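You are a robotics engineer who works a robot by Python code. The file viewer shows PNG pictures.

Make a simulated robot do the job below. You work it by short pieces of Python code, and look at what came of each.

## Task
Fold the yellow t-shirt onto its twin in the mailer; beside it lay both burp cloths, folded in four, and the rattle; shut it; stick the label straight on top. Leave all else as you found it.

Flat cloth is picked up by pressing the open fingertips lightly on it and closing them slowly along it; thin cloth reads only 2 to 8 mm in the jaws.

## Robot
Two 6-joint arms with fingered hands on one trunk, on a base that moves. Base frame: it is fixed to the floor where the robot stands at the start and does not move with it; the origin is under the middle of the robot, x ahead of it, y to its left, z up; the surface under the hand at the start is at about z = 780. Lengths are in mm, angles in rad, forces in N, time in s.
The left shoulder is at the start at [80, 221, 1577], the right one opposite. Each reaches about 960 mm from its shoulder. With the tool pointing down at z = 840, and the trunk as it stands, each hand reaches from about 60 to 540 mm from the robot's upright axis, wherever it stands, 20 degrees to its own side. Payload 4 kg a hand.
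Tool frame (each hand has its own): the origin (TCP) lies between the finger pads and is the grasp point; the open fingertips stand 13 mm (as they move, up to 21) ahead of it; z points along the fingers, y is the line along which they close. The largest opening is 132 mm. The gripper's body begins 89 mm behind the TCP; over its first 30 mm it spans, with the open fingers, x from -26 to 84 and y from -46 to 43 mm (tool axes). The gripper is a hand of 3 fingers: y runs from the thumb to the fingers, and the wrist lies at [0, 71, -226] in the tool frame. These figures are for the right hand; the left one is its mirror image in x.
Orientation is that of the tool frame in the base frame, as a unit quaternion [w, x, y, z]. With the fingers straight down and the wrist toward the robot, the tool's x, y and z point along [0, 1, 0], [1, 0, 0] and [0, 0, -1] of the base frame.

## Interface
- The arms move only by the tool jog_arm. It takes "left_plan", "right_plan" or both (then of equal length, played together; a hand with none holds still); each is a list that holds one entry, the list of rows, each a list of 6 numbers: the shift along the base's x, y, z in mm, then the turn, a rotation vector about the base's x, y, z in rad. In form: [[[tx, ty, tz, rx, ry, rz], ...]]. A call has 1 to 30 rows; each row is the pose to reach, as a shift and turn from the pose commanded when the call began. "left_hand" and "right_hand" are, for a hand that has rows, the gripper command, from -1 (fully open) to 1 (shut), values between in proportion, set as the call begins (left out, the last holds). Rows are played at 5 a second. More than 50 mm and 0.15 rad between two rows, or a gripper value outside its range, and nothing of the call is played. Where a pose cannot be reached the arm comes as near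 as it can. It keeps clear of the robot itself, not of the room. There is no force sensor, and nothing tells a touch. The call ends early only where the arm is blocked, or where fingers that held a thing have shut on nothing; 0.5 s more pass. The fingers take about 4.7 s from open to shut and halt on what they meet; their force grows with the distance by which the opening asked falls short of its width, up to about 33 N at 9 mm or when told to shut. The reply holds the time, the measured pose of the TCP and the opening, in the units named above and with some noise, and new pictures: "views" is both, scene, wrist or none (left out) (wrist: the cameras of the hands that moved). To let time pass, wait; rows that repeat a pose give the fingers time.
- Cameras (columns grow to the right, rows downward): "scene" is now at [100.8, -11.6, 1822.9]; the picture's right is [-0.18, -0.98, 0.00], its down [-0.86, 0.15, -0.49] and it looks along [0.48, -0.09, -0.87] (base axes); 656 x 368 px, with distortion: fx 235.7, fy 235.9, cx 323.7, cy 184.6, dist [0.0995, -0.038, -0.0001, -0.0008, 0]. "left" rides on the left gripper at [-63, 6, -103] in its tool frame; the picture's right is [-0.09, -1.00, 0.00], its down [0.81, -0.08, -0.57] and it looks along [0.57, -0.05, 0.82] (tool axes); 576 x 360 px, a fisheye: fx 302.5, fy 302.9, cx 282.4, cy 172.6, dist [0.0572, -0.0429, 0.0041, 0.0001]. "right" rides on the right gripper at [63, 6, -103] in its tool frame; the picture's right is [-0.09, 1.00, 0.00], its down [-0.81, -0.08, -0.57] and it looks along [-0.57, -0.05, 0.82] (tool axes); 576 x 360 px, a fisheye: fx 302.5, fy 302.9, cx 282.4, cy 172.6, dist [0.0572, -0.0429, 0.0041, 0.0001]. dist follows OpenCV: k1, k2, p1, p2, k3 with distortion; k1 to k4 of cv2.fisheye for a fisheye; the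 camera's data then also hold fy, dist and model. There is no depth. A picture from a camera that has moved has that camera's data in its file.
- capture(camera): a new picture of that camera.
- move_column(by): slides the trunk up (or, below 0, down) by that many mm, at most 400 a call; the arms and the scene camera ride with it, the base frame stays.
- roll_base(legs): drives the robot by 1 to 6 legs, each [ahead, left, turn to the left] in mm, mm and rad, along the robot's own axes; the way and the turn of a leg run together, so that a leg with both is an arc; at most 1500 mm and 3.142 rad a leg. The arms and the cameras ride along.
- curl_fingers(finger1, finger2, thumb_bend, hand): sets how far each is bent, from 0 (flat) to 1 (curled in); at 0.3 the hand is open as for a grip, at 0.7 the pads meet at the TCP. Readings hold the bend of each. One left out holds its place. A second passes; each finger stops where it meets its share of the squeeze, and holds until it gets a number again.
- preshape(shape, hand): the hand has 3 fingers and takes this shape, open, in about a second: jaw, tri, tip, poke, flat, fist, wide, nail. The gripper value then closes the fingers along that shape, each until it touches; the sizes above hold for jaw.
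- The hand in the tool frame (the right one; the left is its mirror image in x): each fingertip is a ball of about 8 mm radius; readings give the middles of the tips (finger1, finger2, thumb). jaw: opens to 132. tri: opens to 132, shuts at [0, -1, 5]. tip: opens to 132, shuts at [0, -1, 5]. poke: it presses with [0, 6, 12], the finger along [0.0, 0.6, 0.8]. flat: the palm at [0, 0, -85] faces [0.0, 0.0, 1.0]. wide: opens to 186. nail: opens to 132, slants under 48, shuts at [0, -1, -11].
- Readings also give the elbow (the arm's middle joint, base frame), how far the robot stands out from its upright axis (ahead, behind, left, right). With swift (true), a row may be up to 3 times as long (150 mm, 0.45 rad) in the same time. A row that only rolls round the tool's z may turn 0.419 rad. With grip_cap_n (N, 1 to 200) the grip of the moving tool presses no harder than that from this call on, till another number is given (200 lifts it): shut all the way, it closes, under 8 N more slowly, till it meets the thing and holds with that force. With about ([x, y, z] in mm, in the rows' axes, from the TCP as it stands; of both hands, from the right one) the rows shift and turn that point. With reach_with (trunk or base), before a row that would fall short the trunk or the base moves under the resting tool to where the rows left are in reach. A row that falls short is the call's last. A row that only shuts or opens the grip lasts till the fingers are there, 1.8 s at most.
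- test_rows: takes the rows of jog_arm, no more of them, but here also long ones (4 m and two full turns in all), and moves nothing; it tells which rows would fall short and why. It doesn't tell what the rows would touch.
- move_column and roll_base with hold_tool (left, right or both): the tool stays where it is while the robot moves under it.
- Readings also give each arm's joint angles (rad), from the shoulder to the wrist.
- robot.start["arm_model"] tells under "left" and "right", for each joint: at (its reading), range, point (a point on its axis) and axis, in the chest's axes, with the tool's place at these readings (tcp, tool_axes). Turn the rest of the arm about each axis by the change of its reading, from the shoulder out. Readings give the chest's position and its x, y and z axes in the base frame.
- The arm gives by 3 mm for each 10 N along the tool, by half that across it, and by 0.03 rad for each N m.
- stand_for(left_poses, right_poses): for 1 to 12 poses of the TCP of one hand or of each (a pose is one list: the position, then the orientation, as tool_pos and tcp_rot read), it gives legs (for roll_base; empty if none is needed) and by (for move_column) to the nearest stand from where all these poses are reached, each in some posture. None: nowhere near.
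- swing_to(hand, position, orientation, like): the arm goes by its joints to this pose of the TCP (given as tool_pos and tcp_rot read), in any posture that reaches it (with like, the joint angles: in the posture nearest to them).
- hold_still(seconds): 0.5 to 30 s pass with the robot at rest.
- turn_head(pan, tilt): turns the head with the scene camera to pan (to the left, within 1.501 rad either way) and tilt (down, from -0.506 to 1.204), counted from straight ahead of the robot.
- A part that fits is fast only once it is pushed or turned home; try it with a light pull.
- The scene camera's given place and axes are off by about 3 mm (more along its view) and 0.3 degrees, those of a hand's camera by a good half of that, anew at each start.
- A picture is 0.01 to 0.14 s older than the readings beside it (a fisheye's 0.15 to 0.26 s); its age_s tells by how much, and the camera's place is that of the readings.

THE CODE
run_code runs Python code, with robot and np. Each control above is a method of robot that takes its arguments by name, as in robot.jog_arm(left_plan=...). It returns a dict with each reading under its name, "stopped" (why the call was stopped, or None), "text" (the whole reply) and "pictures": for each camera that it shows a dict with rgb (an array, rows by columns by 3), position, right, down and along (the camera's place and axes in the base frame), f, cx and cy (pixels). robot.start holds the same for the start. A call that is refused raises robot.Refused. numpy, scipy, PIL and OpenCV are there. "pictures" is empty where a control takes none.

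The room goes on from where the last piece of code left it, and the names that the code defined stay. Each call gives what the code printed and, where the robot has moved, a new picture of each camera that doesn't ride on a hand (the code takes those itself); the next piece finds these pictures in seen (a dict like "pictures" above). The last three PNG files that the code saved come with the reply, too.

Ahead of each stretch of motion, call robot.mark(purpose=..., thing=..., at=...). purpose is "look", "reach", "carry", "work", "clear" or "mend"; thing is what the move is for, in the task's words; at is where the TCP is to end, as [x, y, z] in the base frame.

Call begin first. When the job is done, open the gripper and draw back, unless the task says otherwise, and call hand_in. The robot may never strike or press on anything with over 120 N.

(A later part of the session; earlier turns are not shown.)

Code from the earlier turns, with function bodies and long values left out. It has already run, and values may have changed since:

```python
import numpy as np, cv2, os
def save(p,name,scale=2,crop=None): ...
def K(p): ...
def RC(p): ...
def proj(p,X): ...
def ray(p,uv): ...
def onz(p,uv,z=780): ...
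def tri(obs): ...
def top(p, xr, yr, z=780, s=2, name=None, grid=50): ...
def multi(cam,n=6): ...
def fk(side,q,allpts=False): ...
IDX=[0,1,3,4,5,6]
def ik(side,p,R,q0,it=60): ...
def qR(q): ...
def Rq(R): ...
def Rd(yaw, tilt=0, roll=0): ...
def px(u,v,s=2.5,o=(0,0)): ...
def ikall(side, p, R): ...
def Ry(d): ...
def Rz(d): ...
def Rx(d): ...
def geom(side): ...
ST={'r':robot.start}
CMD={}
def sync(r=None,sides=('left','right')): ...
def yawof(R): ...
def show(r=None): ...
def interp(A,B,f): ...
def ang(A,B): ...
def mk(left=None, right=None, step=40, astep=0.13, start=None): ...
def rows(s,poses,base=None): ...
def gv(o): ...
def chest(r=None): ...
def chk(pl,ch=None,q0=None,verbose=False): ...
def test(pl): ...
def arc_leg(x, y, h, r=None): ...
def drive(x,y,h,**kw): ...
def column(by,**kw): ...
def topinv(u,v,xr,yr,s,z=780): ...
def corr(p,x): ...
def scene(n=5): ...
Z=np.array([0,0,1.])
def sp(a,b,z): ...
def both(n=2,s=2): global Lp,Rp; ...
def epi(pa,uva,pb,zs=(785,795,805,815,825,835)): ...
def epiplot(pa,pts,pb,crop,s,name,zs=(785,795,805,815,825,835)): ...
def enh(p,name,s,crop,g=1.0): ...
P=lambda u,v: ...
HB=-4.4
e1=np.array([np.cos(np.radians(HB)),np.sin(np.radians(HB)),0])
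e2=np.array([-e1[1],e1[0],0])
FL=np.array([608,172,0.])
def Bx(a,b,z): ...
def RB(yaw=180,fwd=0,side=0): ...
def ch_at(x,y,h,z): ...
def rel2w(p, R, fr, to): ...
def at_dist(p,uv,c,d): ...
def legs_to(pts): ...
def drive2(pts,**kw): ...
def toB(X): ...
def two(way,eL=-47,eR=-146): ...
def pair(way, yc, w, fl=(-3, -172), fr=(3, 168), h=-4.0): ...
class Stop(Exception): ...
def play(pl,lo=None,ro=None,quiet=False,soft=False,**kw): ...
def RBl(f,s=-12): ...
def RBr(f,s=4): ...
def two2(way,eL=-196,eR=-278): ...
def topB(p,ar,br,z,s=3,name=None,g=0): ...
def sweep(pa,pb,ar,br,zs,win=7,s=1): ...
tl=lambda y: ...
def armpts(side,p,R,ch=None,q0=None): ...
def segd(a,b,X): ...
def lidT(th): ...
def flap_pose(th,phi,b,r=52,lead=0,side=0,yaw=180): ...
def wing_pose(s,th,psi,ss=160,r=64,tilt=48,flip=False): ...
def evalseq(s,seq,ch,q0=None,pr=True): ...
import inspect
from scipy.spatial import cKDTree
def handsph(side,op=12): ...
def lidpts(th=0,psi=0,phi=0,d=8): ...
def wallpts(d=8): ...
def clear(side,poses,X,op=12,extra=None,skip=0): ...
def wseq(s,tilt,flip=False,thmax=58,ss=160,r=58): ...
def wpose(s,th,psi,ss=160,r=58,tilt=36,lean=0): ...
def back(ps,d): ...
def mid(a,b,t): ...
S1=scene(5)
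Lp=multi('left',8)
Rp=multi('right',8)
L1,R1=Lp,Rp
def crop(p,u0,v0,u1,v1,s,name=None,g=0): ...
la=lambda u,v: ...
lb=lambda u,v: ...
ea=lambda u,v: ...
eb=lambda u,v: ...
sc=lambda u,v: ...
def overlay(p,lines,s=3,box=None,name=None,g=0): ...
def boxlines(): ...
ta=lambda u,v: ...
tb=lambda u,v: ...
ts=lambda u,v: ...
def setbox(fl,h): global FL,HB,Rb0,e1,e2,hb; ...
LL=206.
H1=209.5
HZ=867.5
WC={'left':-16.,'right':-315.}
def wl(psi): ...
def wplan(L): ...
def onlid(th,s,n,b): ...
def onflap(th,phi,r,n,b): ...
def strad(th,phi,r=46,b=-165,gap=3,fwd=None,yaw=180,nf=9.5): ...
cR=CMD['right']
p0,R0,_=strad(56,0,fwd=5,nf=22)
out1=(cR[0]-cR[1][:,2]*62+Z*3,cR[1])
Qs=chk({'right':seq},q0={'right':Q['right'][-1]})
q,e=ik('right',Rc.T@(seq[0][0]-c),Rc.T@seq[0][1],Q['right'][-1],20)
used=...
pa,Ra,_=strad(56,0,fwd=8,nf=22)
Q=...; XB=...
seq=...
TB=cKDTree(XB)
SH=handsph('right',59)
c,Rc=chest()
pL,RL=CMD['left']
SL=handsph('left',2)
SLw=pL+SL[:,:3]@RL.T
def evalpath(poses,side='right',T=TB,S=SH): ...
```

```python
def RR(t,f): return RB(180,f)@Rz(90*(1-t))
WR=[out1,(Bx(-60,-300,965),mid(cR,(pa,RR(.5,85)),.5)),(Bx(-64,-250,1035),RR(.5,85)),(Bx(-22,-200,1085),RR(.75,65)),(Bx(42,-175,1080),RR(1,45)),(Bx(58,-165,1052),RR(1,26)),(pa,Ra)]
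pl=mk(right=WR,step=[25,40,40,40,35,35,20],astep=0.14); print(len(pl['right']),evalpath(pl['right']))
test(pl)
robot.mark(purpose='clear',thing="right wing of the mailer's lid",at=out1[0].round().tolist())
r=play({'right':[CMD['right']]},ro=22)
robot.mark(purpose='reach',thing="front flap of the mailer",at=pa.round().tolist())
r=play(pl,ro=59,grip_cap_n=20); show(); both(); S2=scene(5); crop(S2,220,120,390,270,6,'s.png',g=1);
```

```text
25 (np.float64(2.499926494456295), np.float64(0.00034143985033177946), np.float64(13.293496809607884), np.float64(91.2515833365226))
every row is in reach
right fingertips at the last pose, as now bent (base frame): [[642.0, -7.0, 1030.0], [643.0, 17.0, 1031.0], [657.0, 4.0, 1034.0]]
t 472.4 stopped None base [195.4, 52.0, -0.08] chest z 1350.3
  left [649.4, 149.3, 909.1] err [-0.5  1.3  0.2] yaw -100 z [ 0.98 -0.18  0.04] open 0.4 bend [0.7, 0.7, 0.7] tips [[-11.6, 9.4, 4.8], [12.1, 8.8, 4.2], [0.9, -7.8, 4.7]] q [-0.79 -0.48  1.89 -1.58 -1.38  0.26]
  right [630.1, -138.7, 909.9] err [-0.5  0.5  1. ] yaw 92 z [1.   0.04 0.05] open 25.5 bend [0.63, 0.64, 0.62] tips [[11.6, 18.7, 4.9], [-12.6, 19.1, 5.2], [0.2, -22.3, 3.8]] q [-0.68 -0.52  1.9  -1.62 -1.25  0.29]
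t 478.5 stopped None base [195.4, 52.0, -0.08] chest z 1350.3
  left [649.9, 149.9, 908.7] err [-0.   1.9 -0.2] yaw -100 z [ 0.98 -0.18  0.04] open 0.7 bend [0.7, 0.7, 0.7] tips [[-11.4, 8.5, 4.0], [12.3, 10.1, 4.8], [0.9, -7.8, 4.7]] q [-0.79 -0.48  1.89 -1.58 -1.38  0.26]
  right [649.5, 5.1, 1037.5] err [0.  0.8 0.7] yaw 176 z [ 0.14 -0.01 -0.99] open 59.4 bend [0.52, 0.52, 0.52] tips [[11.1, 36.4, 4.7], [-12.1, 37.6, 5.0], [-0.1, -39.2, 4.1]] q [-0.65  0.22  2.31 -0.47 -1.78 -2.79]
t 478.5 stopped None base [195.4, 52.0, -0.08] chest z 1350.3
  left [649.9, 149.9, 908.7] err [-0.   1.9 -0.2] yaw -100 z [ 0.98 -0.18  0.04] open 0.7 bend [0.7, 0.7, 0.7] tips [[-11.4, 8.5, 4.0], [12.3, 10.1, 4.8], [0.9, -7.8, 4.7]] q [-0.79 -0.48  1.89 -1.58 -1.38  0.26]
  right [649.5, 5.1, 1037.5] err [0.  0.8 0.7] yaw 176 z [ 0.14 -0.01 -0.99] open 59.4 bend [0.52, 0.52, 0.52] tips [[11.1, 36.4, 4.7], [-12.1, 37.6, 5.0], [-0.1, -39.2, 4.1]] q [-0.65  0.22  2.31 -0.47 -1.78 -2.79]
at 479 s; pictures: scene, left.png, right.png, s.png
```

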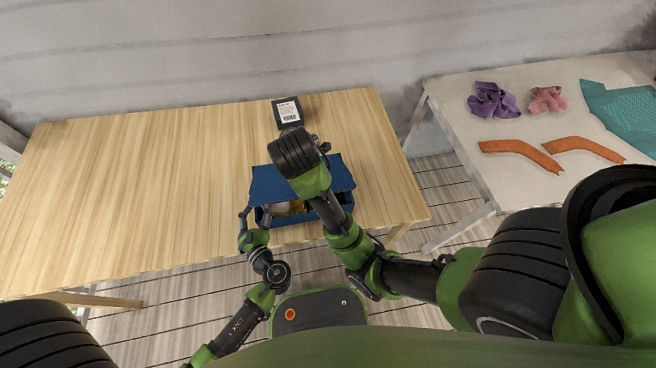

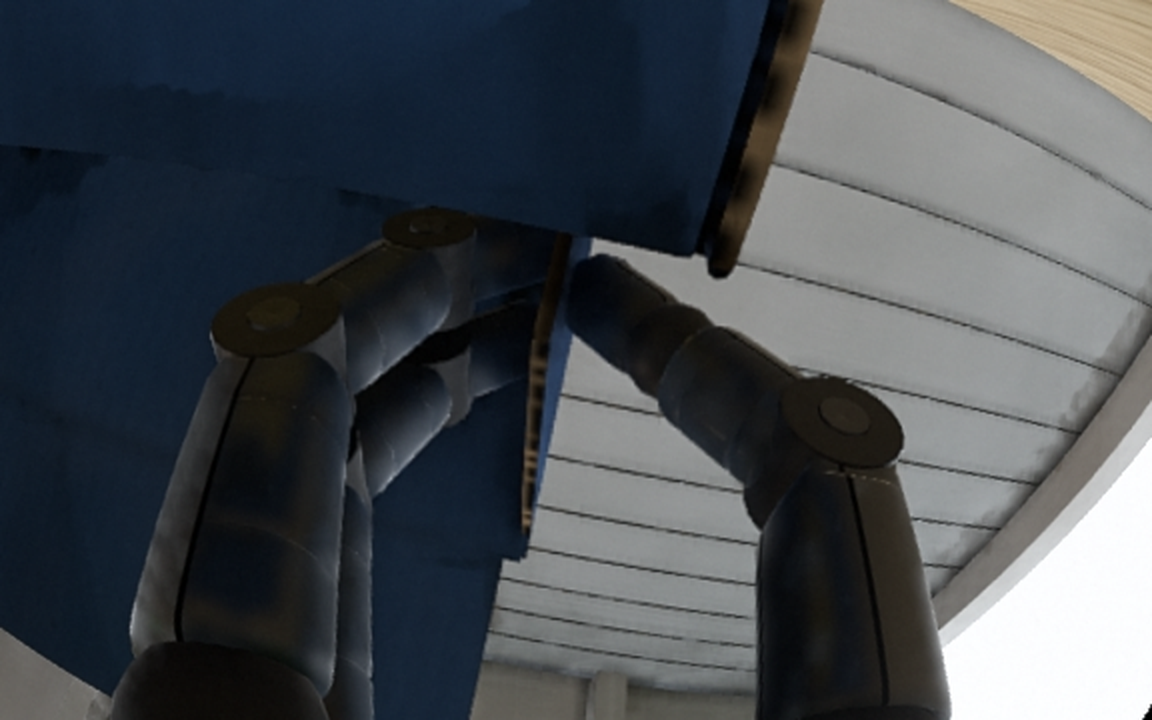

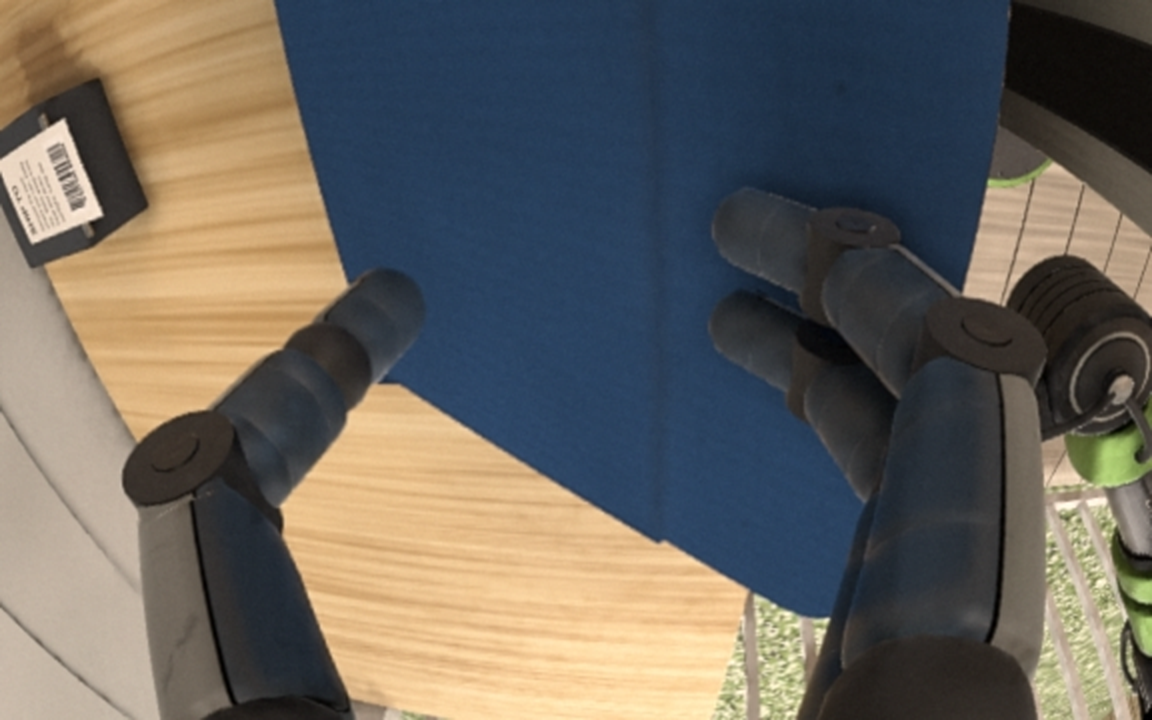

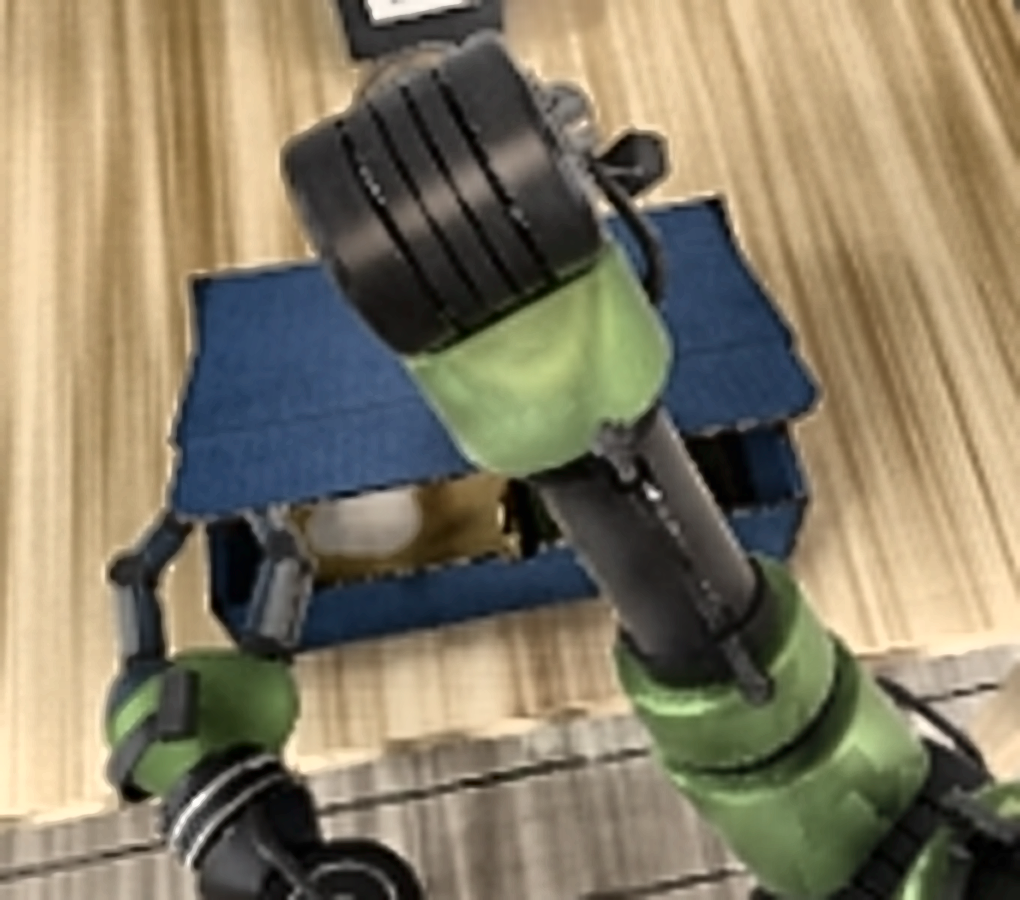

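```python
from scipy.optimize import least_squares
BW=330.5
def bmodel(x,key,t):
    x0,y0,h,th,phi=x; Rb=Rz(h); O_=np.array([x0,y0,0.]); B=lambda a,b,z:O_+Rb@np.array([a,b,z])
    o=B(H1,0,HZ); Rl=Rb@Ry(-th); Ld=lambda s,b,n=1.5:o+Rl@np.array([n,b,s]); Fp=lambda r,b,n=1.5:o+Rl@np.array([0,b,LL])+Rl@Ry(-phi)@np.array([n,0,r])
    E={'hinge':(B(H1+1.5,-15,HZ+1),B(H1+1.5,-315,HZ+1)),'crease':(Ld(LL,-15),Ld(LL,-315)),'tip':(Fp(70,-40),Fp(70,-290)),
       'lidL':(Ld(0,WC['left']+1.5),Ld(LL,WC['left']+1.5)),'lidR':(Ld(0,WC['right']-1.5),Ld(LL,WC['right']-1.5)),
       'fbot':(B(-1.5,0,781),B(-1.5,-BW,781)),'ftop':(B(0,0,HZ),B(0,-BW,HZ)),'wL':(B(0,0,HZ),B(H1,0,HZ)),'wR':(B(0,-BW,HZ),B(H1,-BW,HZ))}
    a,b=E[key]; return a+(b-a)*t
def fitbox(obs,x0,free=(0,1,2,3,4)):
    x0=np.array(x0,float); free=list(free)
    def res(v):
        x=x0.copy(); x[free]=v; out=[]
        for p,key,uv in obs:
            a,b=bmodel(x,key,0),bmodel(x,key,1); d=ray(p,uv)[0]; n=np.cross(d,b-a); n/=np.linalg.norm(n)
            out.append((a-p['position'])@n)
        return np.r_[out,(v-x0[free])*0.02]
    s=least_squares(res,x0[free]); x=x0.copy(); x[free]=s.x
    print('fit',x.round(2),'res',s.fun[:len(obs)].round(1)); return x
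def showfit(p,x,keys,**kw): return overlay(p,[(bmodel(x,k,0),bmodel(x,k,1),(255,60,60)) for k in keys],**kw)
s2=lambda u,v:px(u,v,6,(220,120))
obs=[(Rp,'hinge',P(277,5)),(Rp,'hinge',P(343,275)),(Rp,'crease',P(650,10)),(Rp,'crease',P(658,520)),(Rp,'tip',P(1008,20)),(Rp,'tip',P(966,280)),(Rp,'lidL',P(430,402)),(Rp,'lidL',P(650,538)),
     (S2,'hinge',s2(250,272)),(S2,'hinge',s2(700,200)),(S2,'lidL',s2(177,420)),(S2,'lidR',s2(783,335)),(S2,'tip',s2(330,506)),(S2,'tip',s2(740,423)),(S2,'fbot',s2(330,646)),(S2,'fbot',s2(590,599)),(S2,'wL',s2(211,570)),(S2,'wR',s2(800,465))]
xb=fitbox(obs,[FL[0],FL[1],HB,56,0]); print(FL,HB)
showfit(Rp,xb,['hinge','crease','tip','lidL'],s=2,name='right.png');
```

```text
fit [604.35 169.33  -3.98  56.14   3.98] res [  3.5   4.7   0.7   0.1  -9.5 -10.2  -1.   -0.5   1.5   3.9  -1.3  -1.6
  -2.8   2.9   2.5   1.9  -2.7  -0.7]
[611.3286336  172.24535358   0.        ] -3.8500000000000005
at 479 s; pictures: right.png
```

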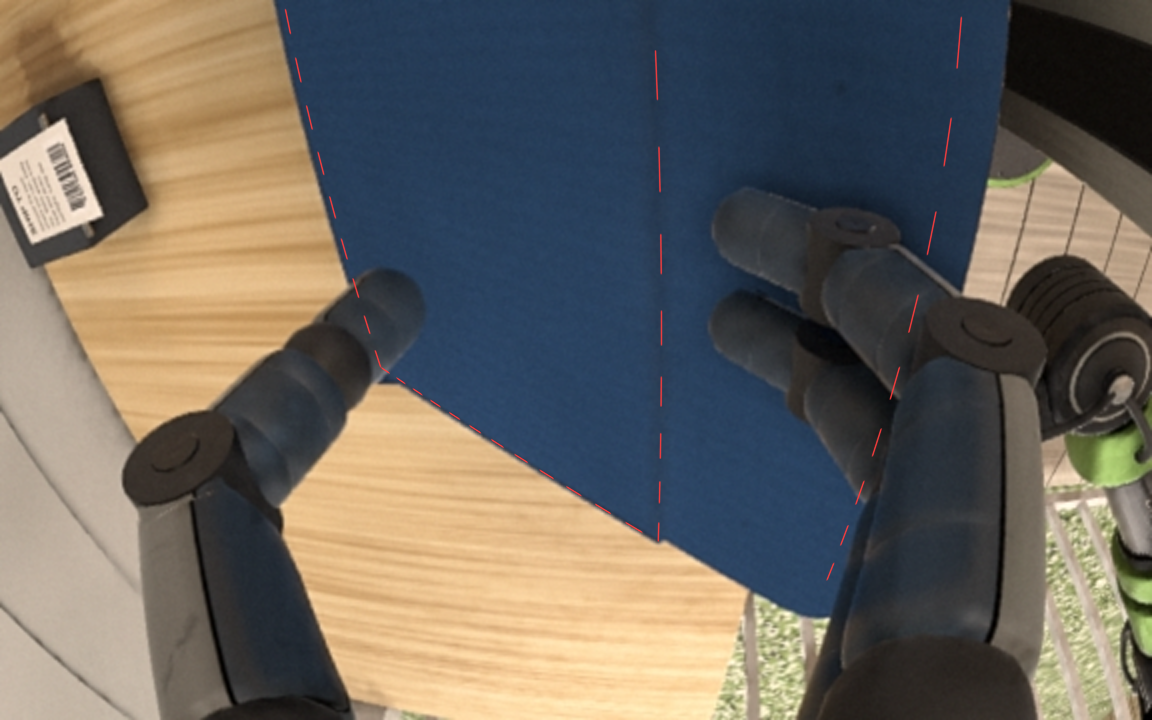

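```python
def onplane(p,uv,o,n):
    d=ray(p,uv)[0]; return p['position']+d*((o-p['position'])@n)/(d@n)
for uv in [(300,145),(450,126),(650,100),(300,265),(650,217)]:
    print(toB(onplane(S1,sc(*uv),Bx(214,0,0),e1)).round(1))
for p,uv in [(L1,ea(165,990)),(R1,eb(540,982))]:
    for b in (-21,-30,-40):
        bb=b if p is L1 else -330.5-b
        print('top',bb,toB(onplane(p,uv,Bx(0,bb,0),e2)).round(1))
src=inspect.getsource(bmodel).replace("x0,y0,h,th,phi=x;","x0,y0,h,th,phi,FN=x;").replace("Fp(70,","Fp(FN,")
exec(src)
xb=fitbox(obs,[FL[0],FL[1],HB,56,0,78],free=(0,1,2,3,4,5))
xb=fitbox(obs,[FL[0],FL[1],HB,56,0,78],free=(0,1,2,3,5))
```

```text
[[ 214.   -76.3 1153. ]]
[[ 214.  -153.2 1154.1]]
[[ 214.  -259.4 1154.8]]
[[ 214.   -54.2 1071.8]]
[[ 214.  -258.6 1073.5]]
top -21 [[ 212.1  -21.  1153.3]]
top -30 [[ 213.2  -30.  1154.9]]
top -40 [[ 214.3  -40.  1156.7]]
top -309.5 [[ 212.2 -309.5 1154.3]]
top -300.5 [[ 213.4 -300.5 1155.9]]
top -290.5 [[ 214.9 -290.5 1157.7]]
fit [606.13 169.03  -3.48  56.82  -1.83  83.1 ] res [ 0.3  2.6 -1.5 -0.5  0.1 -0.1  0.  -1.5 -0.2  0.2 -1.5 -1.4 -2.1  2.1
  0.4 -1.4 -2.7 -0.7]
fit [605.79 168.92  -3.43  56.48   0.    82.48] res [ 0.4  2.8 -2.1 -0.9 -0.3 -0.4  0.1 -0.7  0.   0.2 -1.2 -2.  -1.3  2.7
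  0.7 -1.3 -2.6 -0.6]
at 479 s; pictures: none, as the robot has not moved
```

```python
setbox((606,169),-3.45); FN=81.
OPS=80.; TF=np.array([0,OPS/2+8,5.]); TT=np.array([0,-OPS/2-8,4.])
def rr(phi): return 66-9*np.radians(phi)
for th,phi,r_ in [(56.5,68,55.5),(58,85,53),(61,100,52),(64,106,51),(68,107,51),(73,105,50)]:
    p,R,f=strad(th,phi,r_); print(th,phi,'fwd %.1f'%f,toB(p).round(1),'finger',toB(p+R@TF).round(1),'thumb',toB(p+R@TT).round(1),'tip',toB(onflap(th,phi,FN,0,-165)).round(1))
seq=[strad(56.5,0,66,fwd=8,nf=20)[:2]]+[strad(56.5,ph,rr(ph),fwd=8,nf=9.5)[:2] for ph in (0,4,10,17,24,31,38,45,52,58,63,66,68)]
pl={'right':mk(right=[seq[0]],step=10)['right']+seq[1:]}; chk(pl)
robot.mark(purpose='work',thing="front flap of the mailer",at=seq[-1][0].round().tolist())
r=play(pl,ro=OPS,grip_cap_n=30); show(); both(); S2=scene(5); crop(S2,220,120,390,270,6,'s.png',g=1);
```

```text
56.5 68 fwd 4.9 [[  34.  -165.   966.7]] finger [[ -13.4 -165.   957.6]] thumb [[  82.2 -165.   966.8]] tip [[ -29.  -165.   935.3]]
58 85 fwd 9.6 [[  41.8 -165.   953. ]] finger [[  -4.7 -165.   940.1]] thumb [[  89.8 -165.   957. ]] tip [[ -13.9 -165.   912. ]]
61 100 fwd 13.3 [[  49.  -165.   937.2]] finger [[   3.4 -165.   921.3]] thumb [[  96.6 -165.   944.4]] tip [[   3.  -165.   890.8]]
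64 106 fwd 15.3 [[  51.1 -165.   926.7]] finger [[   6.1 -165.   909.2]] thumb [[  98.5 -165.   935.5]] tip [[  10.3 -165.   878. ]]
68 107 fwd 19.3 [[  48.2 -165.   915.3]] finger [[   4.6 -165.   894.7]] thumb [[  94.9 -165.   927.4]] tip [[  11.4 -165.   864. ]]
73 105 fwd 23.6 [[  43.2 -165.   901.9]] finger [[   1.3 -165.   878.1]] thumb [[  88.8 -165.   917.4]] tip [[   9.7 -165.   846.8]]
right n 15 bad rows [] qmin [-0.69  0.04  2.28 -0.48 -1.81 -2.8 ] qmax [-0.65  0.22  2.36 -0.46 -1.59 -2.68]
t 481.9 stopped None base [195.3, 52.0, -0.08] chest z 1350.3
  left [650.6, 149.5, 907.3] err [ 0.7  1.5 -1.6] yaw -100 z [ 0.98 -0.17  0.04] open 0.7 bend [0.71, 0.69, 0.7] tips [[-11.9, 6.2, 3.0], [11.8, 9.9, 4.9], [0.4, -9.1, 4.2]] q [-0.78 -0.48  1.88 -1.58 -1.38  0.26]
  right [628.0, 3.0, 971.6] err [-1.6  0.7  2.3] yaw 177 z [ 0.13 -0.01 -0.99] open 80.5 bend [0.46, 0.45, 0.46] tips [[12.0, 48.0, 4.3], [-11.3, 49.8, 5.3], [-0.3, -49.4, 4.5]] q [-0.67  0.04  2.29 -0.46 -1.62 -2.69]
t 481.9 stopped None base [195.3, 52.0, -0.08] chest z 1350.3
  left [650.6, 149.5, 907.3] err [ 0.7  1.5 -1.6] yaw -100 z [ 0.98 -0.17  0.04] open 0.7 bend [0.71, 0.69, 0.7] tips [[-11.9, 6.2, 3.0], [11.8, 9.9, 4.9], [0.4, -9.1, 4.2]] q [-0.78 -0.48  1.88 -1.58 -1.38  0.26]
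  right [628.0, 3.0, 971.6] err [-1.6  0.7  2.3] yaw 177 z [ 0.13 -0.01 -0.99] open 80.5 bend [0.46, 0.45, 0.46] tips [[12.0, 48.0, 4.3], [-11.3, 49.8, 5.3], [-0.3, -49.4, 4.5]] q [-0.67  0.04  2.29 -0.46 -1.62 -2.69]
at 482 s; pictures: scene, left.png, right.png, s.png
```

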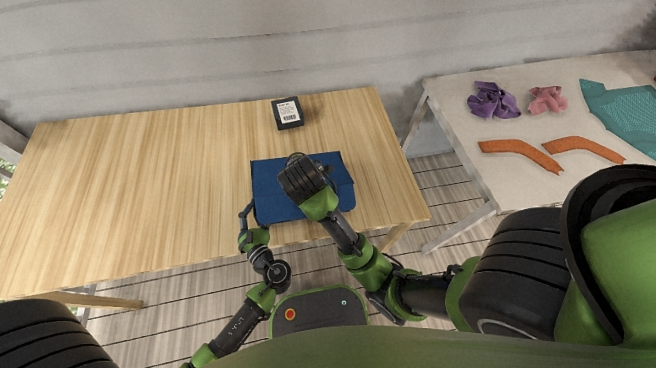

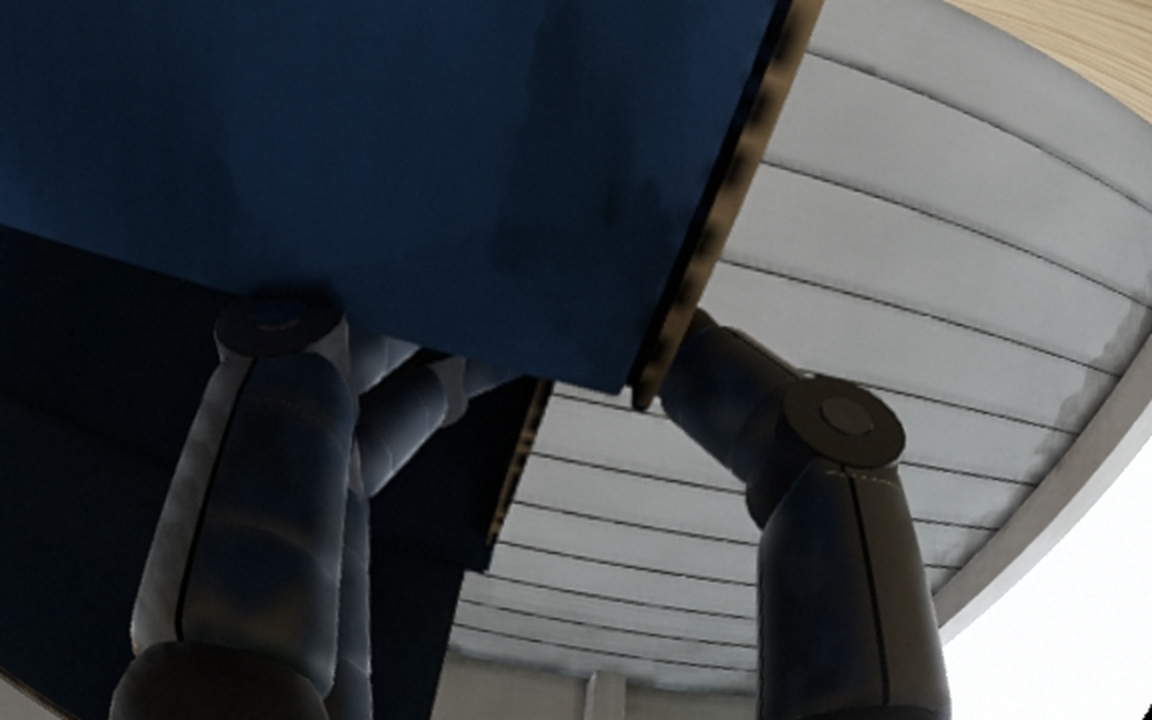

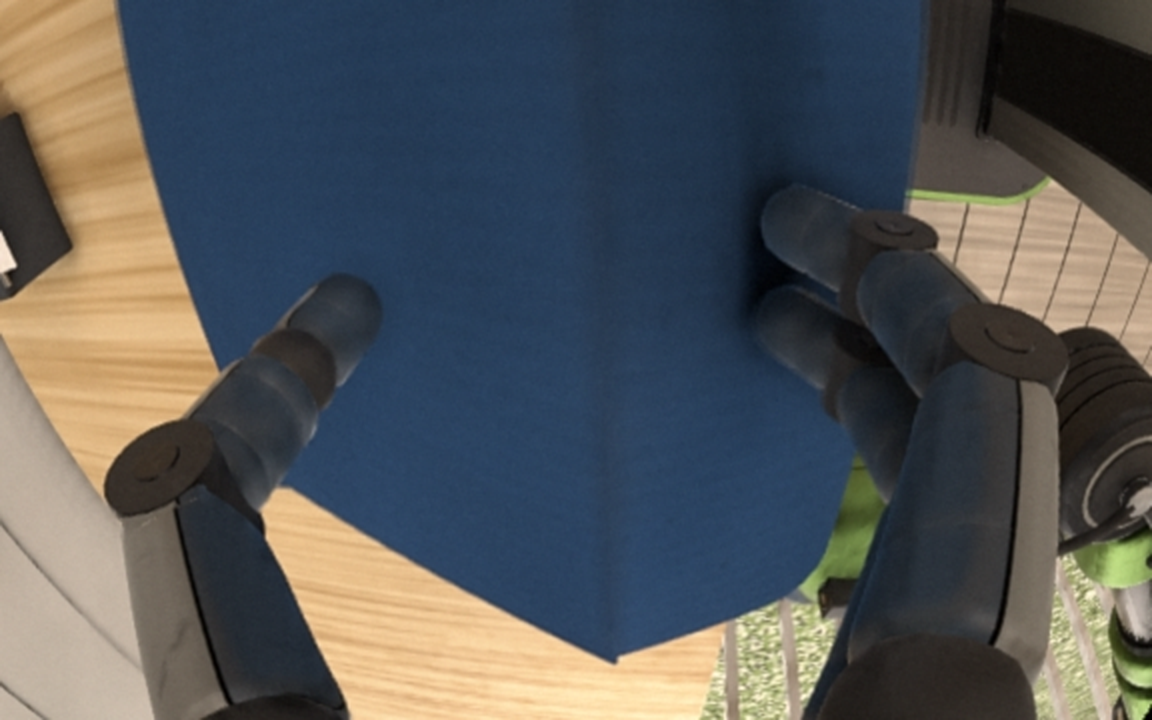

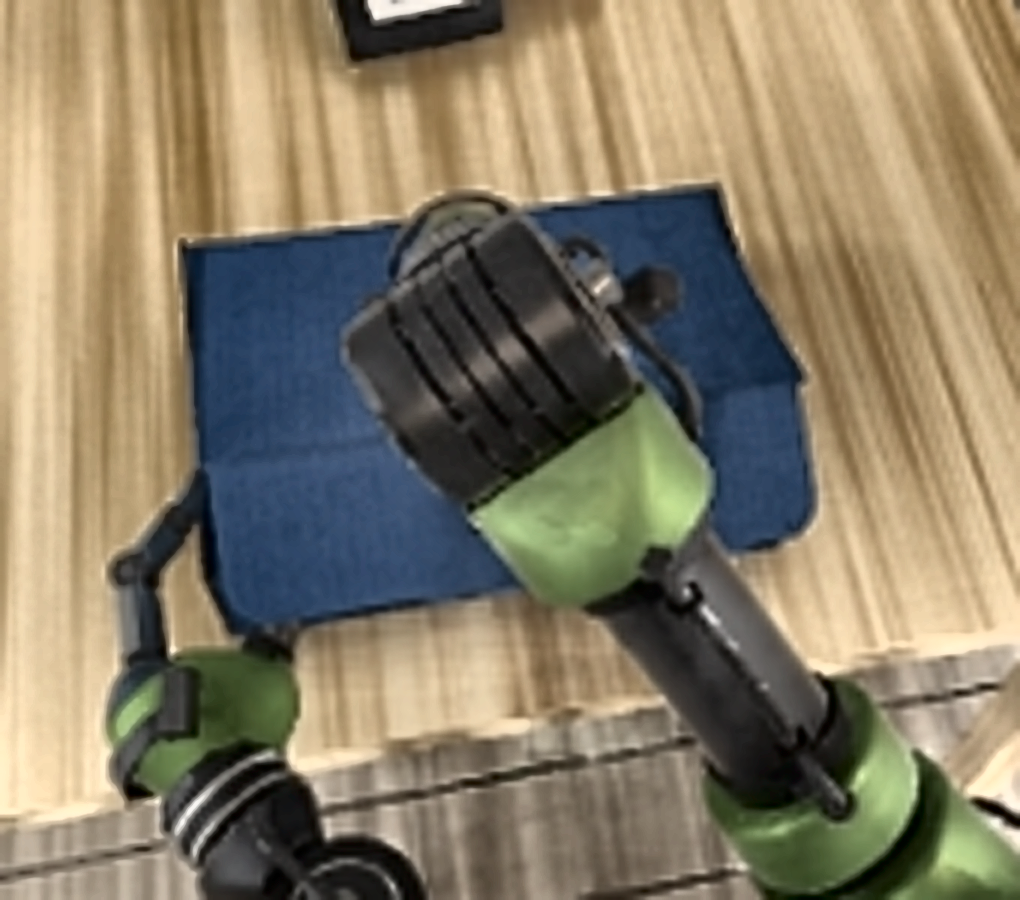

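```python
def bmodel(x,key,t):
    x0,y0,h,th,phi,FN_,dz,rx,ry=x; Rb=Rz(h)@Rx(rx)@Ry(ry); O_=np.array([x0,y0,781.+dz]); B=lambda a,b,z:O_+Rb@np.array([a,b,z-781])
    o=B(H1,0,HZ); Rl=Rb@Ry(-th); Ld=lambda s,b,n=1.5:o+Rl@np.array([n,b,s]); Fp=lambda r,b,n=1.5:o+Rl@np.array([0,b,LL])+Rl@Ry(-phi)@np.array([n,0,r])
    E={'hinge':(B(H1+1.5,-15,HZ+1),B(H1+1.5,-315,HZ+1)),'crease':(Ld(LL,-15),Ld(LL,-315)),'tip':(Fp(FN_,-40),Fp(FN_,-290)),
       'lidL':(Ld(0,WC['left']+1.5),Ld(LL,WC['left']+1.5)),'lidR':(Ld(0,WC['right']-1.5),Ld(LL,WC['right']-1.5)),
       'fbot':(B(-1.5,0,781),B(-1.5,-BW,781)),'ftop':(B(0,0,HZ),B(0,-BW,HZ)),'wL':(B(0,0,HZ),B(H1,0,HZ)),'wR':(B(0,-BW,HZ),B(H1,-BW,HZ)),
       'bbot':(B(H1+1.5,0,781),B(H1+1.5,-BW,781)),'vFL':(B(-1.5,0,781),B(-1.5,0,HZ)),'vFR':(B(-1.5,-BW,781),B(-1.5,-BW,HZ)),
       'lbot':(B(0,0,781),B(H1,0,781)),'rbot':(B(0,-BW,781),B(H1,-BW,781))}
    a,b=E[key]; return a+(b-a)*t
obs=[(Rp,'hinge',P(118,5)),(Rp,'hinge',P(218,370)),(Rp,'crease',P(592,10)),(Rp,'crease',P(612,650)),(Rp,'lidL',P(310,500)),(Rp,'lidL',P(600,657)),(Rp,'tip',P(921,20)),(Rp,'tip',P(906,200)),(Rp,'tip',P(848,480)),
 (S2,'hinge',s2(200,240)),(S2,'hinge',s2(700,185)),(S2,'crease',s2(230,463)),(S2,'crease',s2(780,381)),(S2,'lidR',s2(795,365)),(S2,'wL',s2(183,270)),(S2,'wR',s2(724,200)),(S2,'tip',s2(330,622)),(S2,'tip',s2(760,548)),
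 (Lp,'ftop',P(10,228)),(Lp,'ftop',P(600,390)),(Lp,'vFL',P(820,5)),(Lp,'vFL',P(665,380))]
xb=fitbox(obs,[FL[0],FL[1],HB,58,60,81,0,0,0],free=(0,1,2,3,4,6,7,8))
for k in ('fbot','bbot','ftop','crease','tip'): print(k,toB(bmodel(xb,k,0)).round(1),toB(bmodel(xb,k,1)).round(1))
p,R=np.array(ST['r']['right_tool_pos']),qR(ST['r']['right_tcp_rot']); print([toB(p+R@np.array(t)).round(1) for t in ST['r']['right_fingertips']])
p,R=np.array(ST['r']['left_tool_pos']),qR(ST['r']['left_tcp_rot']); print([toB(p+R@np.array(t)).round(1) for t in ST['r']['left_fingertips']])
```

```text
fit [613.45 171.58  -3.51  66.4   47.16  81.    25.57   3.92  -0.46] res [-1.9  0.2 -2.2  0.6  0.9 -0.7  0.4  0.1 -0.5  2.1  1.1 -0.8  1.2  0.1
 -1.2  1.4 -0.9  0.9  0.8 -0.7 -0.1  0.1]
fbot [[  5.8   3.  806.6]] [[   5.4 -326.7  783.9]]
bbot [[218.3   2.7 808.2]] [[ 217.9 -327.1  785.6]]
ftop [[  6.6  -2.9 892.9]] [[   6.2 -332.6  870.2]]
crease [[ 27.2 -23.6 975.7]] [[  26.9 -322.9  955.1]]
tip [[-48.  -46.2 941.1]] [[ -48.3 -295.6  924. ]]
[array([[ -15. , -176.7,  961.2]]), array([[ -16.8, -153.4,  960. ]]), array([[  81.5, -163.8,  973.4]])]
[array([[ 48.3, -24.3, 896.1]]), array([[ 49. , -26.1, 920.1]]), array([[ 50.9,  -8.2, 907.1]])]
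at 482 s; pictures: none, as the robot has not moved
```

```python
robot.mark(purpose='mend',thing="mailer",at=(CMD['left'][0]-Z*20).round().tolist())
pl=mk(left=[(CMD['left'][0]-Z*20+e2*2,None)],right=[(CMD['right'][0]-Z*8+e2*8,None)],step=5)
r=play(pl); show(); both(); S2=scene(5); crop(S2,220,120,390,270,6,'s.png',g=1);
```

```text
t 484.1 stopped None base [195.4, 52.0, -0.08] chest z 1350.3
  left [650.5, 151.9, 888.3] err [ 0.5  1.9 -0.6] yaw -100 z [ 0.98 -0.17  0.04] open 0.2 bend [0.7, 0.7, 0.7] tips [[-12.3, 8.1, 4.3], [12.4, 9.1, 5.1], [-0.5, -6.5, 3.9]] q [-0.78 -0.47  1.82 -1.59 -1.38  0.32]
  right [629.2, 10.3, 963.0] err [-0.9  0.   1.7] yaw 177 z [ 0.13 -0.01 -0.99] open 78.5 bend [0.46, 0.47, 0.46] tips [[12.0, 48.0, 4.3], [-12.1, 45.1, 5.2], [-0.3, -49.4, 4.5]] q [-0.7   0.04  2.26 -0.48 -1.59 -2.66]
t 484.1 stopped None base [195.4, 52.0, -0.08] chest z 1350.3
  left [650.5, 151.9, 888.3] err [ 0.5  1.9 -0.6] yaw -100 z [ 0.98 -0.17  0.04] open 0.2 bend [0.7, 0.7, 0.7] tips [[-12.3, 8.1, 4.3], [12.4, 9.1, 5.1], [-0.5, -6.5, 3.9]] q [-0.78 -0.47  1.82 -1.59 -1.38  0.32]
  right [629.2, 10.3, 963.0] err [-0.9  0.   1.7] yaw 177 z [ 0.13 -0.01 -0.99] open 78.5 bend [0.46, 0.47, 0.46] tips [[12.0, 48.0, 4.3], [-12.1, 45.1, 5.2], [-0.3, -49.4, 4.5]] q [-0.7   0.04  2.26 -0.48 -1.59 -2.66]
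at 484 s; pictures: scene, left.png, right.png, s.png
```

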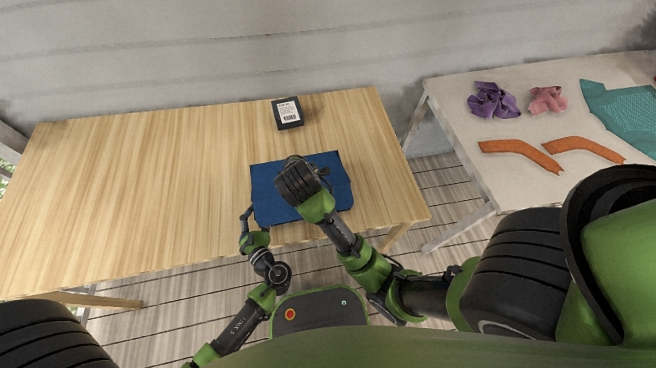

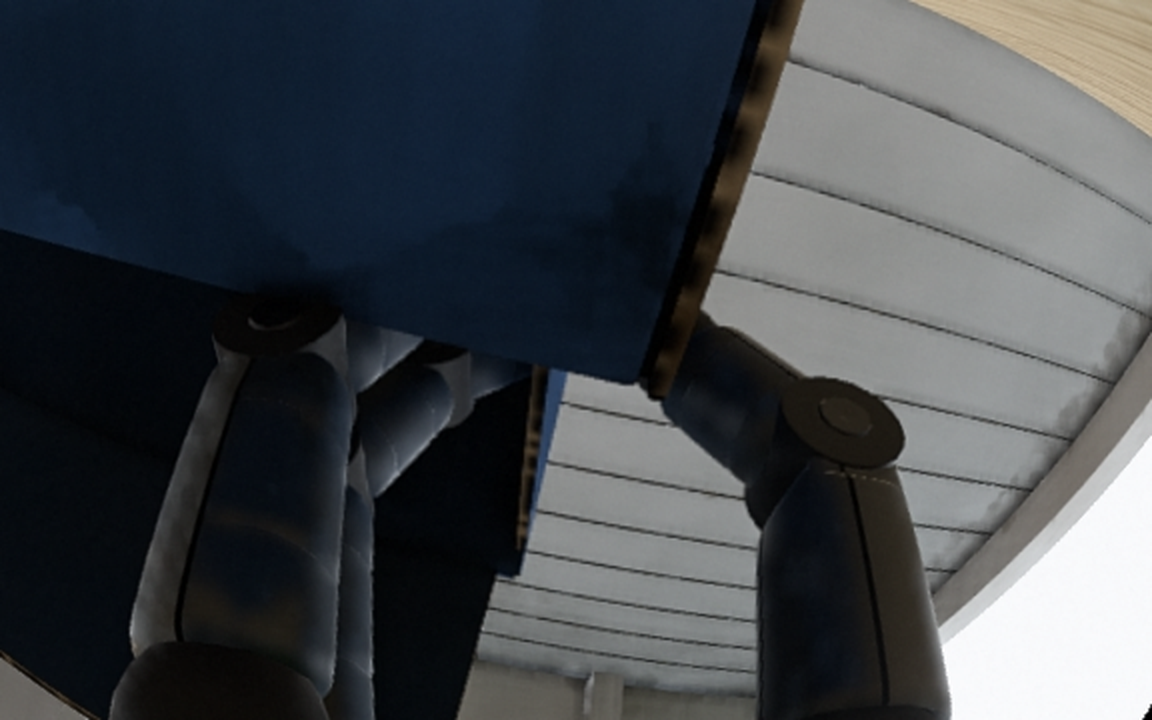

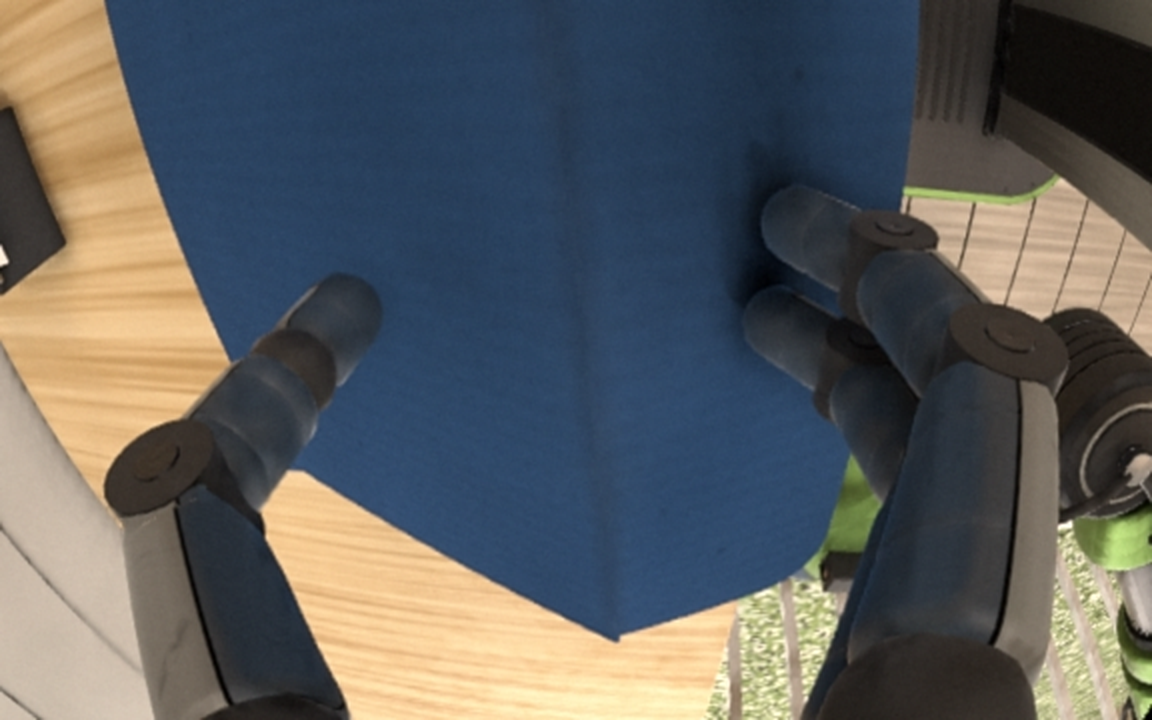

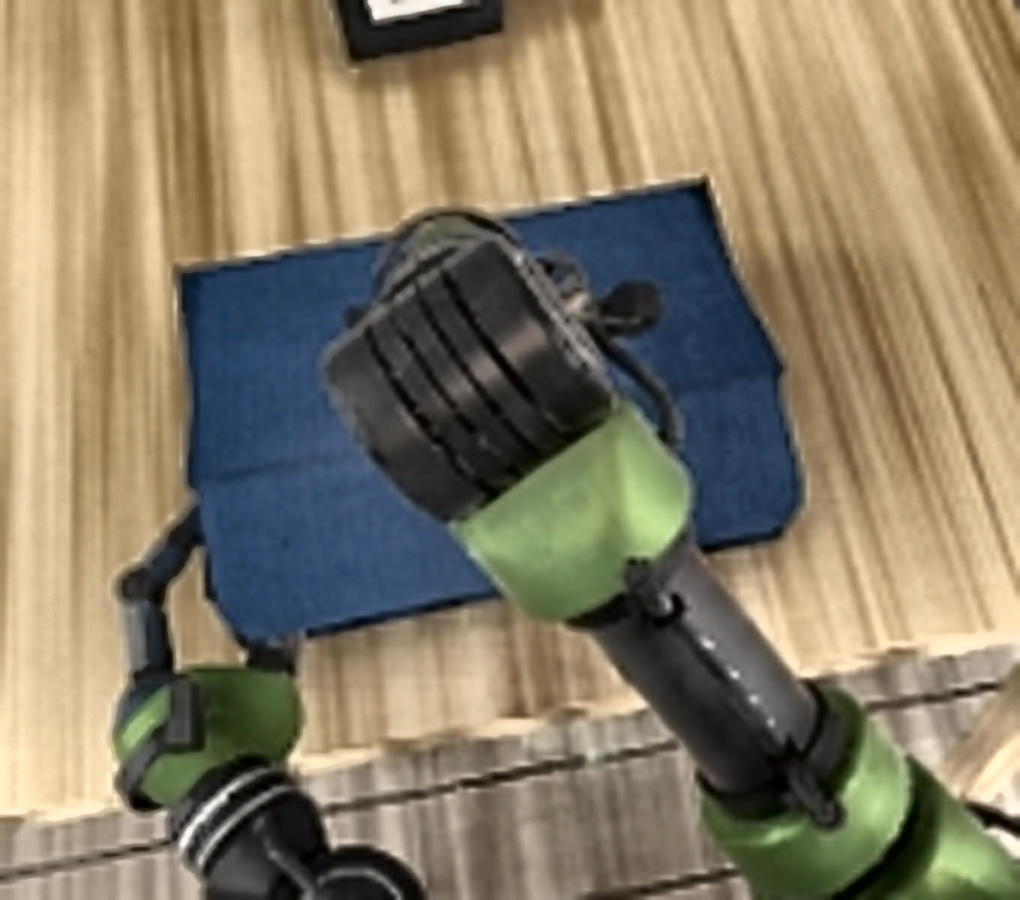

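```python
obs=[(Rp,'hinge',P(106,5)),(Rp,'hinge',P(228,355)),(Rp,'crease',P(548,10)),(Rp,'crease',P(612,630)),(Rp,'lidL',P(320,481)),(Rp,'lidL',P(600,633)),(Rp,'tip',P(919,20)),(Rp,'tip',P(904,200)),(Rp,'tip',P(845,470)),
 (S2,'hinge',s2(200,266)),(S2,'hinge',s2(690,180)),(S2,'crease',s2(220,480)),(S2,'crease',s2(760,374)),(S2,'lidR',s2(778,355)),(S2,'wL',s2(178,300)),(S2,'wR',s2(713,195)),(S2,'fbot',s2(330,635)),(S2,'fbot',s2(760,543)),
 (Lp,'ftop',P(10,232)),(Lp,'ftop',P(620,382)),(Lp,'vFL',P(803,5)),(Lp,'vFL',P(670,385))]
xb=fitbox(obs,[FL[0],FL[1],HB,66,47,81,0,0,0],free=(0,1,2,3,4,6,7,8))
xb=fitbox(obs,[FL[0],FL[1],HB,66,47,81,0,0,0],free=(0,1,2,3,4))
for k in ('fbot','bbot','ftop','crease','tip'): print(k,toB(bmodel(xb,k,0)).round(1),toB(bmodel(xb,k,1)).round(1))
def tips(s):
    p,R=np.array(ST['r'][s+'_tool_pos']),qR(ST['r'][s+'_tcp_rot']); return np.array([p+R@np.array(t) for t in ST['r'][s+'_fingertips']])
print(toB(tips('right')).round(1),toB(tips('left')).round(1))
```

```text
fit [612.5  169.39  -2.23  65.26  46.41  81.     2.44   0.09  -0.56] res [-0.4  0.2  0.   1.4  0.3 -0.2  0.2 -0.3  0.1  0.6  1.1 -1.  -0.5  0.9
  0.1  0.1 -1.1 -0.3 -0.1  0.   0.6  0.1]
fit [612.95 169.48  -2.16  65.43  43.6   81.     0.     0.     0.  ] res [ 1.5  2.4 -1.6  0.1 -2.5 -2.   0.1 -0.3  0.2  2.2  2.1 -1.3 -1.3  1.8
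  0.5 -1.3 -0.7 -0.3  2.6  2.7  0.6  0.2]
fbot [[  5.4   0.9 781. ]] [[  12.9 -329.5  781. ]]
bbot [[217.9   5.7 781. ]] [[ 225.3 -324.8  781. ]]
ftop [[  6.9   0.9 867.5]] [[  14.4 -329.5  867.5]]
crease [[ 30.  -13.6 954.5]] [[  36.8 -313.5  954.5]]
tip [[-47.1 -40.3 928.1]] [[ -41.5 -290.3  928.1]]
[[ -14.2 -169.3  952.3]
 [ -11.3 -145.1  951.8]
 [  82.3 -156.5  965.2]] [[ 49.2 -24.  876.9]
 [ 49.  -22.9 901.6]
 [ 50.1  -8.5 887.4]]
at 484 s; pictures: none, as the robot has not moved
```

```python
setbox((612.7,169.4),-2.2)
def armsph(side,p,R,op,q0=None):
    q,e,pts=armpts(side,p,R,q0=q0); S=handsph(side,op); H=np.c_[p+S[:,:3]@R.T,S[:,3]]
    F=np.linspace(pts[1],pts[3],8); return q,e,np.vstack([H,np.c_[F,np.r_[[60]*3,[45]*4,62]]])
def sdist(A,B): return (np.linalg.norm(A[:,None,:3]-B[None,:,:3],axis=2)-A[:,3][:,None]-B[:,3][None]).min()
RS=[armsph('right',*ps,80)[2] for ps in (CMD['right'],strad(64,106,51,b=-158)[:2],(Bx(45,-158,880),RB(180,0)))]
def backstop(side_,op,b,z,fwd=0,gap=2):
    h=op/2+8; R=Rz(HB)@Ry(-fwd)@Rx(-side_)@Rd(-90-np.degrees(np.arctan(12/(2*h))))
    p=Bx(230,b,z); S=handsph('left',op); Wp=toB(p+S[:21,:3]@R.T); m=Wp[:,2]<872
    d=(Wp[m,0]-S[:21,3][m]).min(); return p+e1*(H1+1.5+gap-d),R
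for sd,op,b,z in [(0,100,-118,850),(20,60,-150,840),(30,50,-155,840),(35,50,-155,838),(45,40,-155,838)]:
    p,R=backstop(sd,op,b,z); q,e,A=armsph('left',p,R,op,q0=[0,0.5,0,1.3,0,-1,-1])
    print(sd,op,toB(p).round(1),np.round(q[IDX],2),round(e,3),[round(sdist(A,B)) for B in RS],toB(A[[0,7,14],:3]).round(0).tolist())
```

```text
0 100 [[ 241.8 -118.   850. ]] [-0.41  0.74  0.87 -0.67 -1.82 -1.33] 0.0 [-19, -19, -36] [[248.0, -177.0, 845.0], [224.0, -174.0, 845.0], [248.0, -60.0, 846.0]]
20 60 [[ 242.6 -150.   840. ]] [-0.34  0.65  1.03 -0.36 -1.71 -1.38] 0.0 [16, 12, -5] [[248.0, -189.0, 849.0], [225.0, -185.0, 848.0], [248.0, -116.0, 823.0]]
30 50 [[ 241.1 -155.   840. ]] [-0.28  0.6   1.11 -0.19 -1.65 -1.42] 0.0 [41, 35, 19] [[247.0, -188.0, 853.0], [223.0, -184.0, 851.0], [247.0, -129.0, 820.0]]
35 50 [[ 241.1 -155.   838. ]] [-0.25  0.57  1.12 -0.11 -1.61 -1.43] 0.001 [54, 48, 32] [[247.0, -186.0, 854.0], [223.0, -183.0, 851.0], [247.0, -131.0, 816.0]]
45 40 [[ 241.3 -155.   838. ]] [-0.18  0.54  1.14  0.06 -1.52 -1.5 ] 0.0 [80, 73, 57] [[247.0, -180.0, 856.0], [224.0, -176.0, 852.0], [247.0, -138.0, 816.0]]
at 484 s; pictures: none, as the robot has not moved
```

```python
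def backstop(side_,op,b,z,fwd=0,gap=2):
    h=op/2+8; R=Rz(HB)@Ry(-fwd)@Rx(-side_)@Rd(-90)@Rz(-np.degrees(np.arctan(12/(2*h))))
    p=Bx(230,b,z); S=handsph('left',op); Wp=toB(p+S[:21,:3]@R.T); m=Wp[:,2]<872
    d=(Wp[m,0]-S[:21,3][m]).min(); return p+e1*(H1+1.5+gap-d),R
def lidpts(th=0,psi=0,phi=0,d=8):
    o,Rl=lidT(th); X=[]
    for s in np.linspace(0,LL,27):
        for b in np.linspace(WC['right'],WC['left'],38): X.append(o+Rl@np.array([0,b,s]))
    Rf=Rl@Ry(-phi)
    for r_ in np.linspace(0,FN,12):
        for b in np.linspace(WC['right']+4,WC['left']-4,38): X.append(o+Rl@np.array([0,b,LL])+Rf@np.array([0,0,r_]))
    for s_,sg in (('left',1),('right',-1)):
        Rw=Rl@Rz(sg*psi)
        for s in np.arange(0,LL,d):
            w=np.interp(s,[0,20,50,90,174,LL],[0,30,62,82,82,0])
            for r_ in np.arange(0,w+1,d): X.append(o+Rl@np.array([0,WC[s_],s])+Rw@np.array([0,sg*r_,0]))
    return np.array(X)
BS=backstop(35,60,-158,837,fwd=-8,gap=2)
q,e,A=armsph('left',*BS,60,q0=[0,0.5,0,1.3,0,-1,-1]); print(toB(BS[0]).round(1),np.round(q[IDX],2),e,[round(sdist(A,B)) for B in RS],toB(A[[0,7,14],:3]).round(0).tolist())
cL=CMD['left']
Wa=[(cL[0]-e1*8+Z*5,None),(cL[0]-e1*48+Z*7+e2*8,None),(Bx(-25,45,900),None)]
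Wb=[(Bx(10,105,925),mid(cL,BS,.2)),(Bx(140,100,935),mid(cL,BS,.6)),(Bx(255,10,905),mid(cL,BS,.9)),(BS[0]+e1*26+Z*14+e2*35,BS[1]),(BS[0]+e1*10,BS[1])]
pla=mk(left=Wa,step=[6,16,30]); plb=mk(left=Wb,step=[40,45,45,40,20],start={'left':pla['left'][-1]})
XB=np.vstack([lidpts(65.3,90,46),wallpts()])
print([c[:2] for c in clear('left',pla['left'],XB,20)]); print([c[:3] for c in clear('left',plb['left']+[BS],XB,60)])
chk({'left':pla['left']+plb['left']+[BS]}); test({'left':pla['left']+plb['left']+[BS]});
S=handsph('left',60); print([round(((p+S[:,:3]@R.T)[:,2]-S[:,3]).min()) for p,R in pla['left']+plb['left']])
```

```text
[[ 232.7 -158.   837. ]] [-0.23  0.75  0.79 -0.01 -1.8  -1.18] 2.521462772955492e-05 [47, 46, 30] [[253.0, -190.0, 851.0], [229.0, -193.0, 856.0], [223.0, -130.0, 813.0]]
[(3, 10), (6, 14), (7, 5), (6, 4), (6, 4), (5, 3), (27, 3)]
[(31, 3, 200), (49, 10, 199), (69, 9, 206), (66, 9, 200), (65, 9, 200), (65, 9, 208), (67, 8, 212), (71, 8, 208), (76, 7, 200), (64, 7, 184), (55, 7, 172), (50, 7, 164), (52, 7, 157), (49, 14, 160), (32, 14, 152), (29, 16, 147), (29, 16, 150), (30, 16, 163), (25, 16, 158), (19, 16, 154), (14, 16, 150), (5, 16, 138)]
left n 29 bad rows [] qmin [-0.96 -0.77  0.69 -1.61 -1.95 -1.48] qmax [ 0.17  0.83  2.36 -0.01 -0.6   0.41]
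every row is in reach
left fingertips at the last pose, as now bent (base frame): [[829.0, -7.0, 840.0], [852.0, -6.0, 834.0], [837.0, 7.0, 829.0]]
[802, 805, 805, 806, 807, 809, 811, 832, 853, 875, 891, 906, 905, 905, 905, 906, 899, 892, 885, 878, 872, 859, 845, 832, 818, 814, 809, 804]
at 484 s; pictures: scene
```

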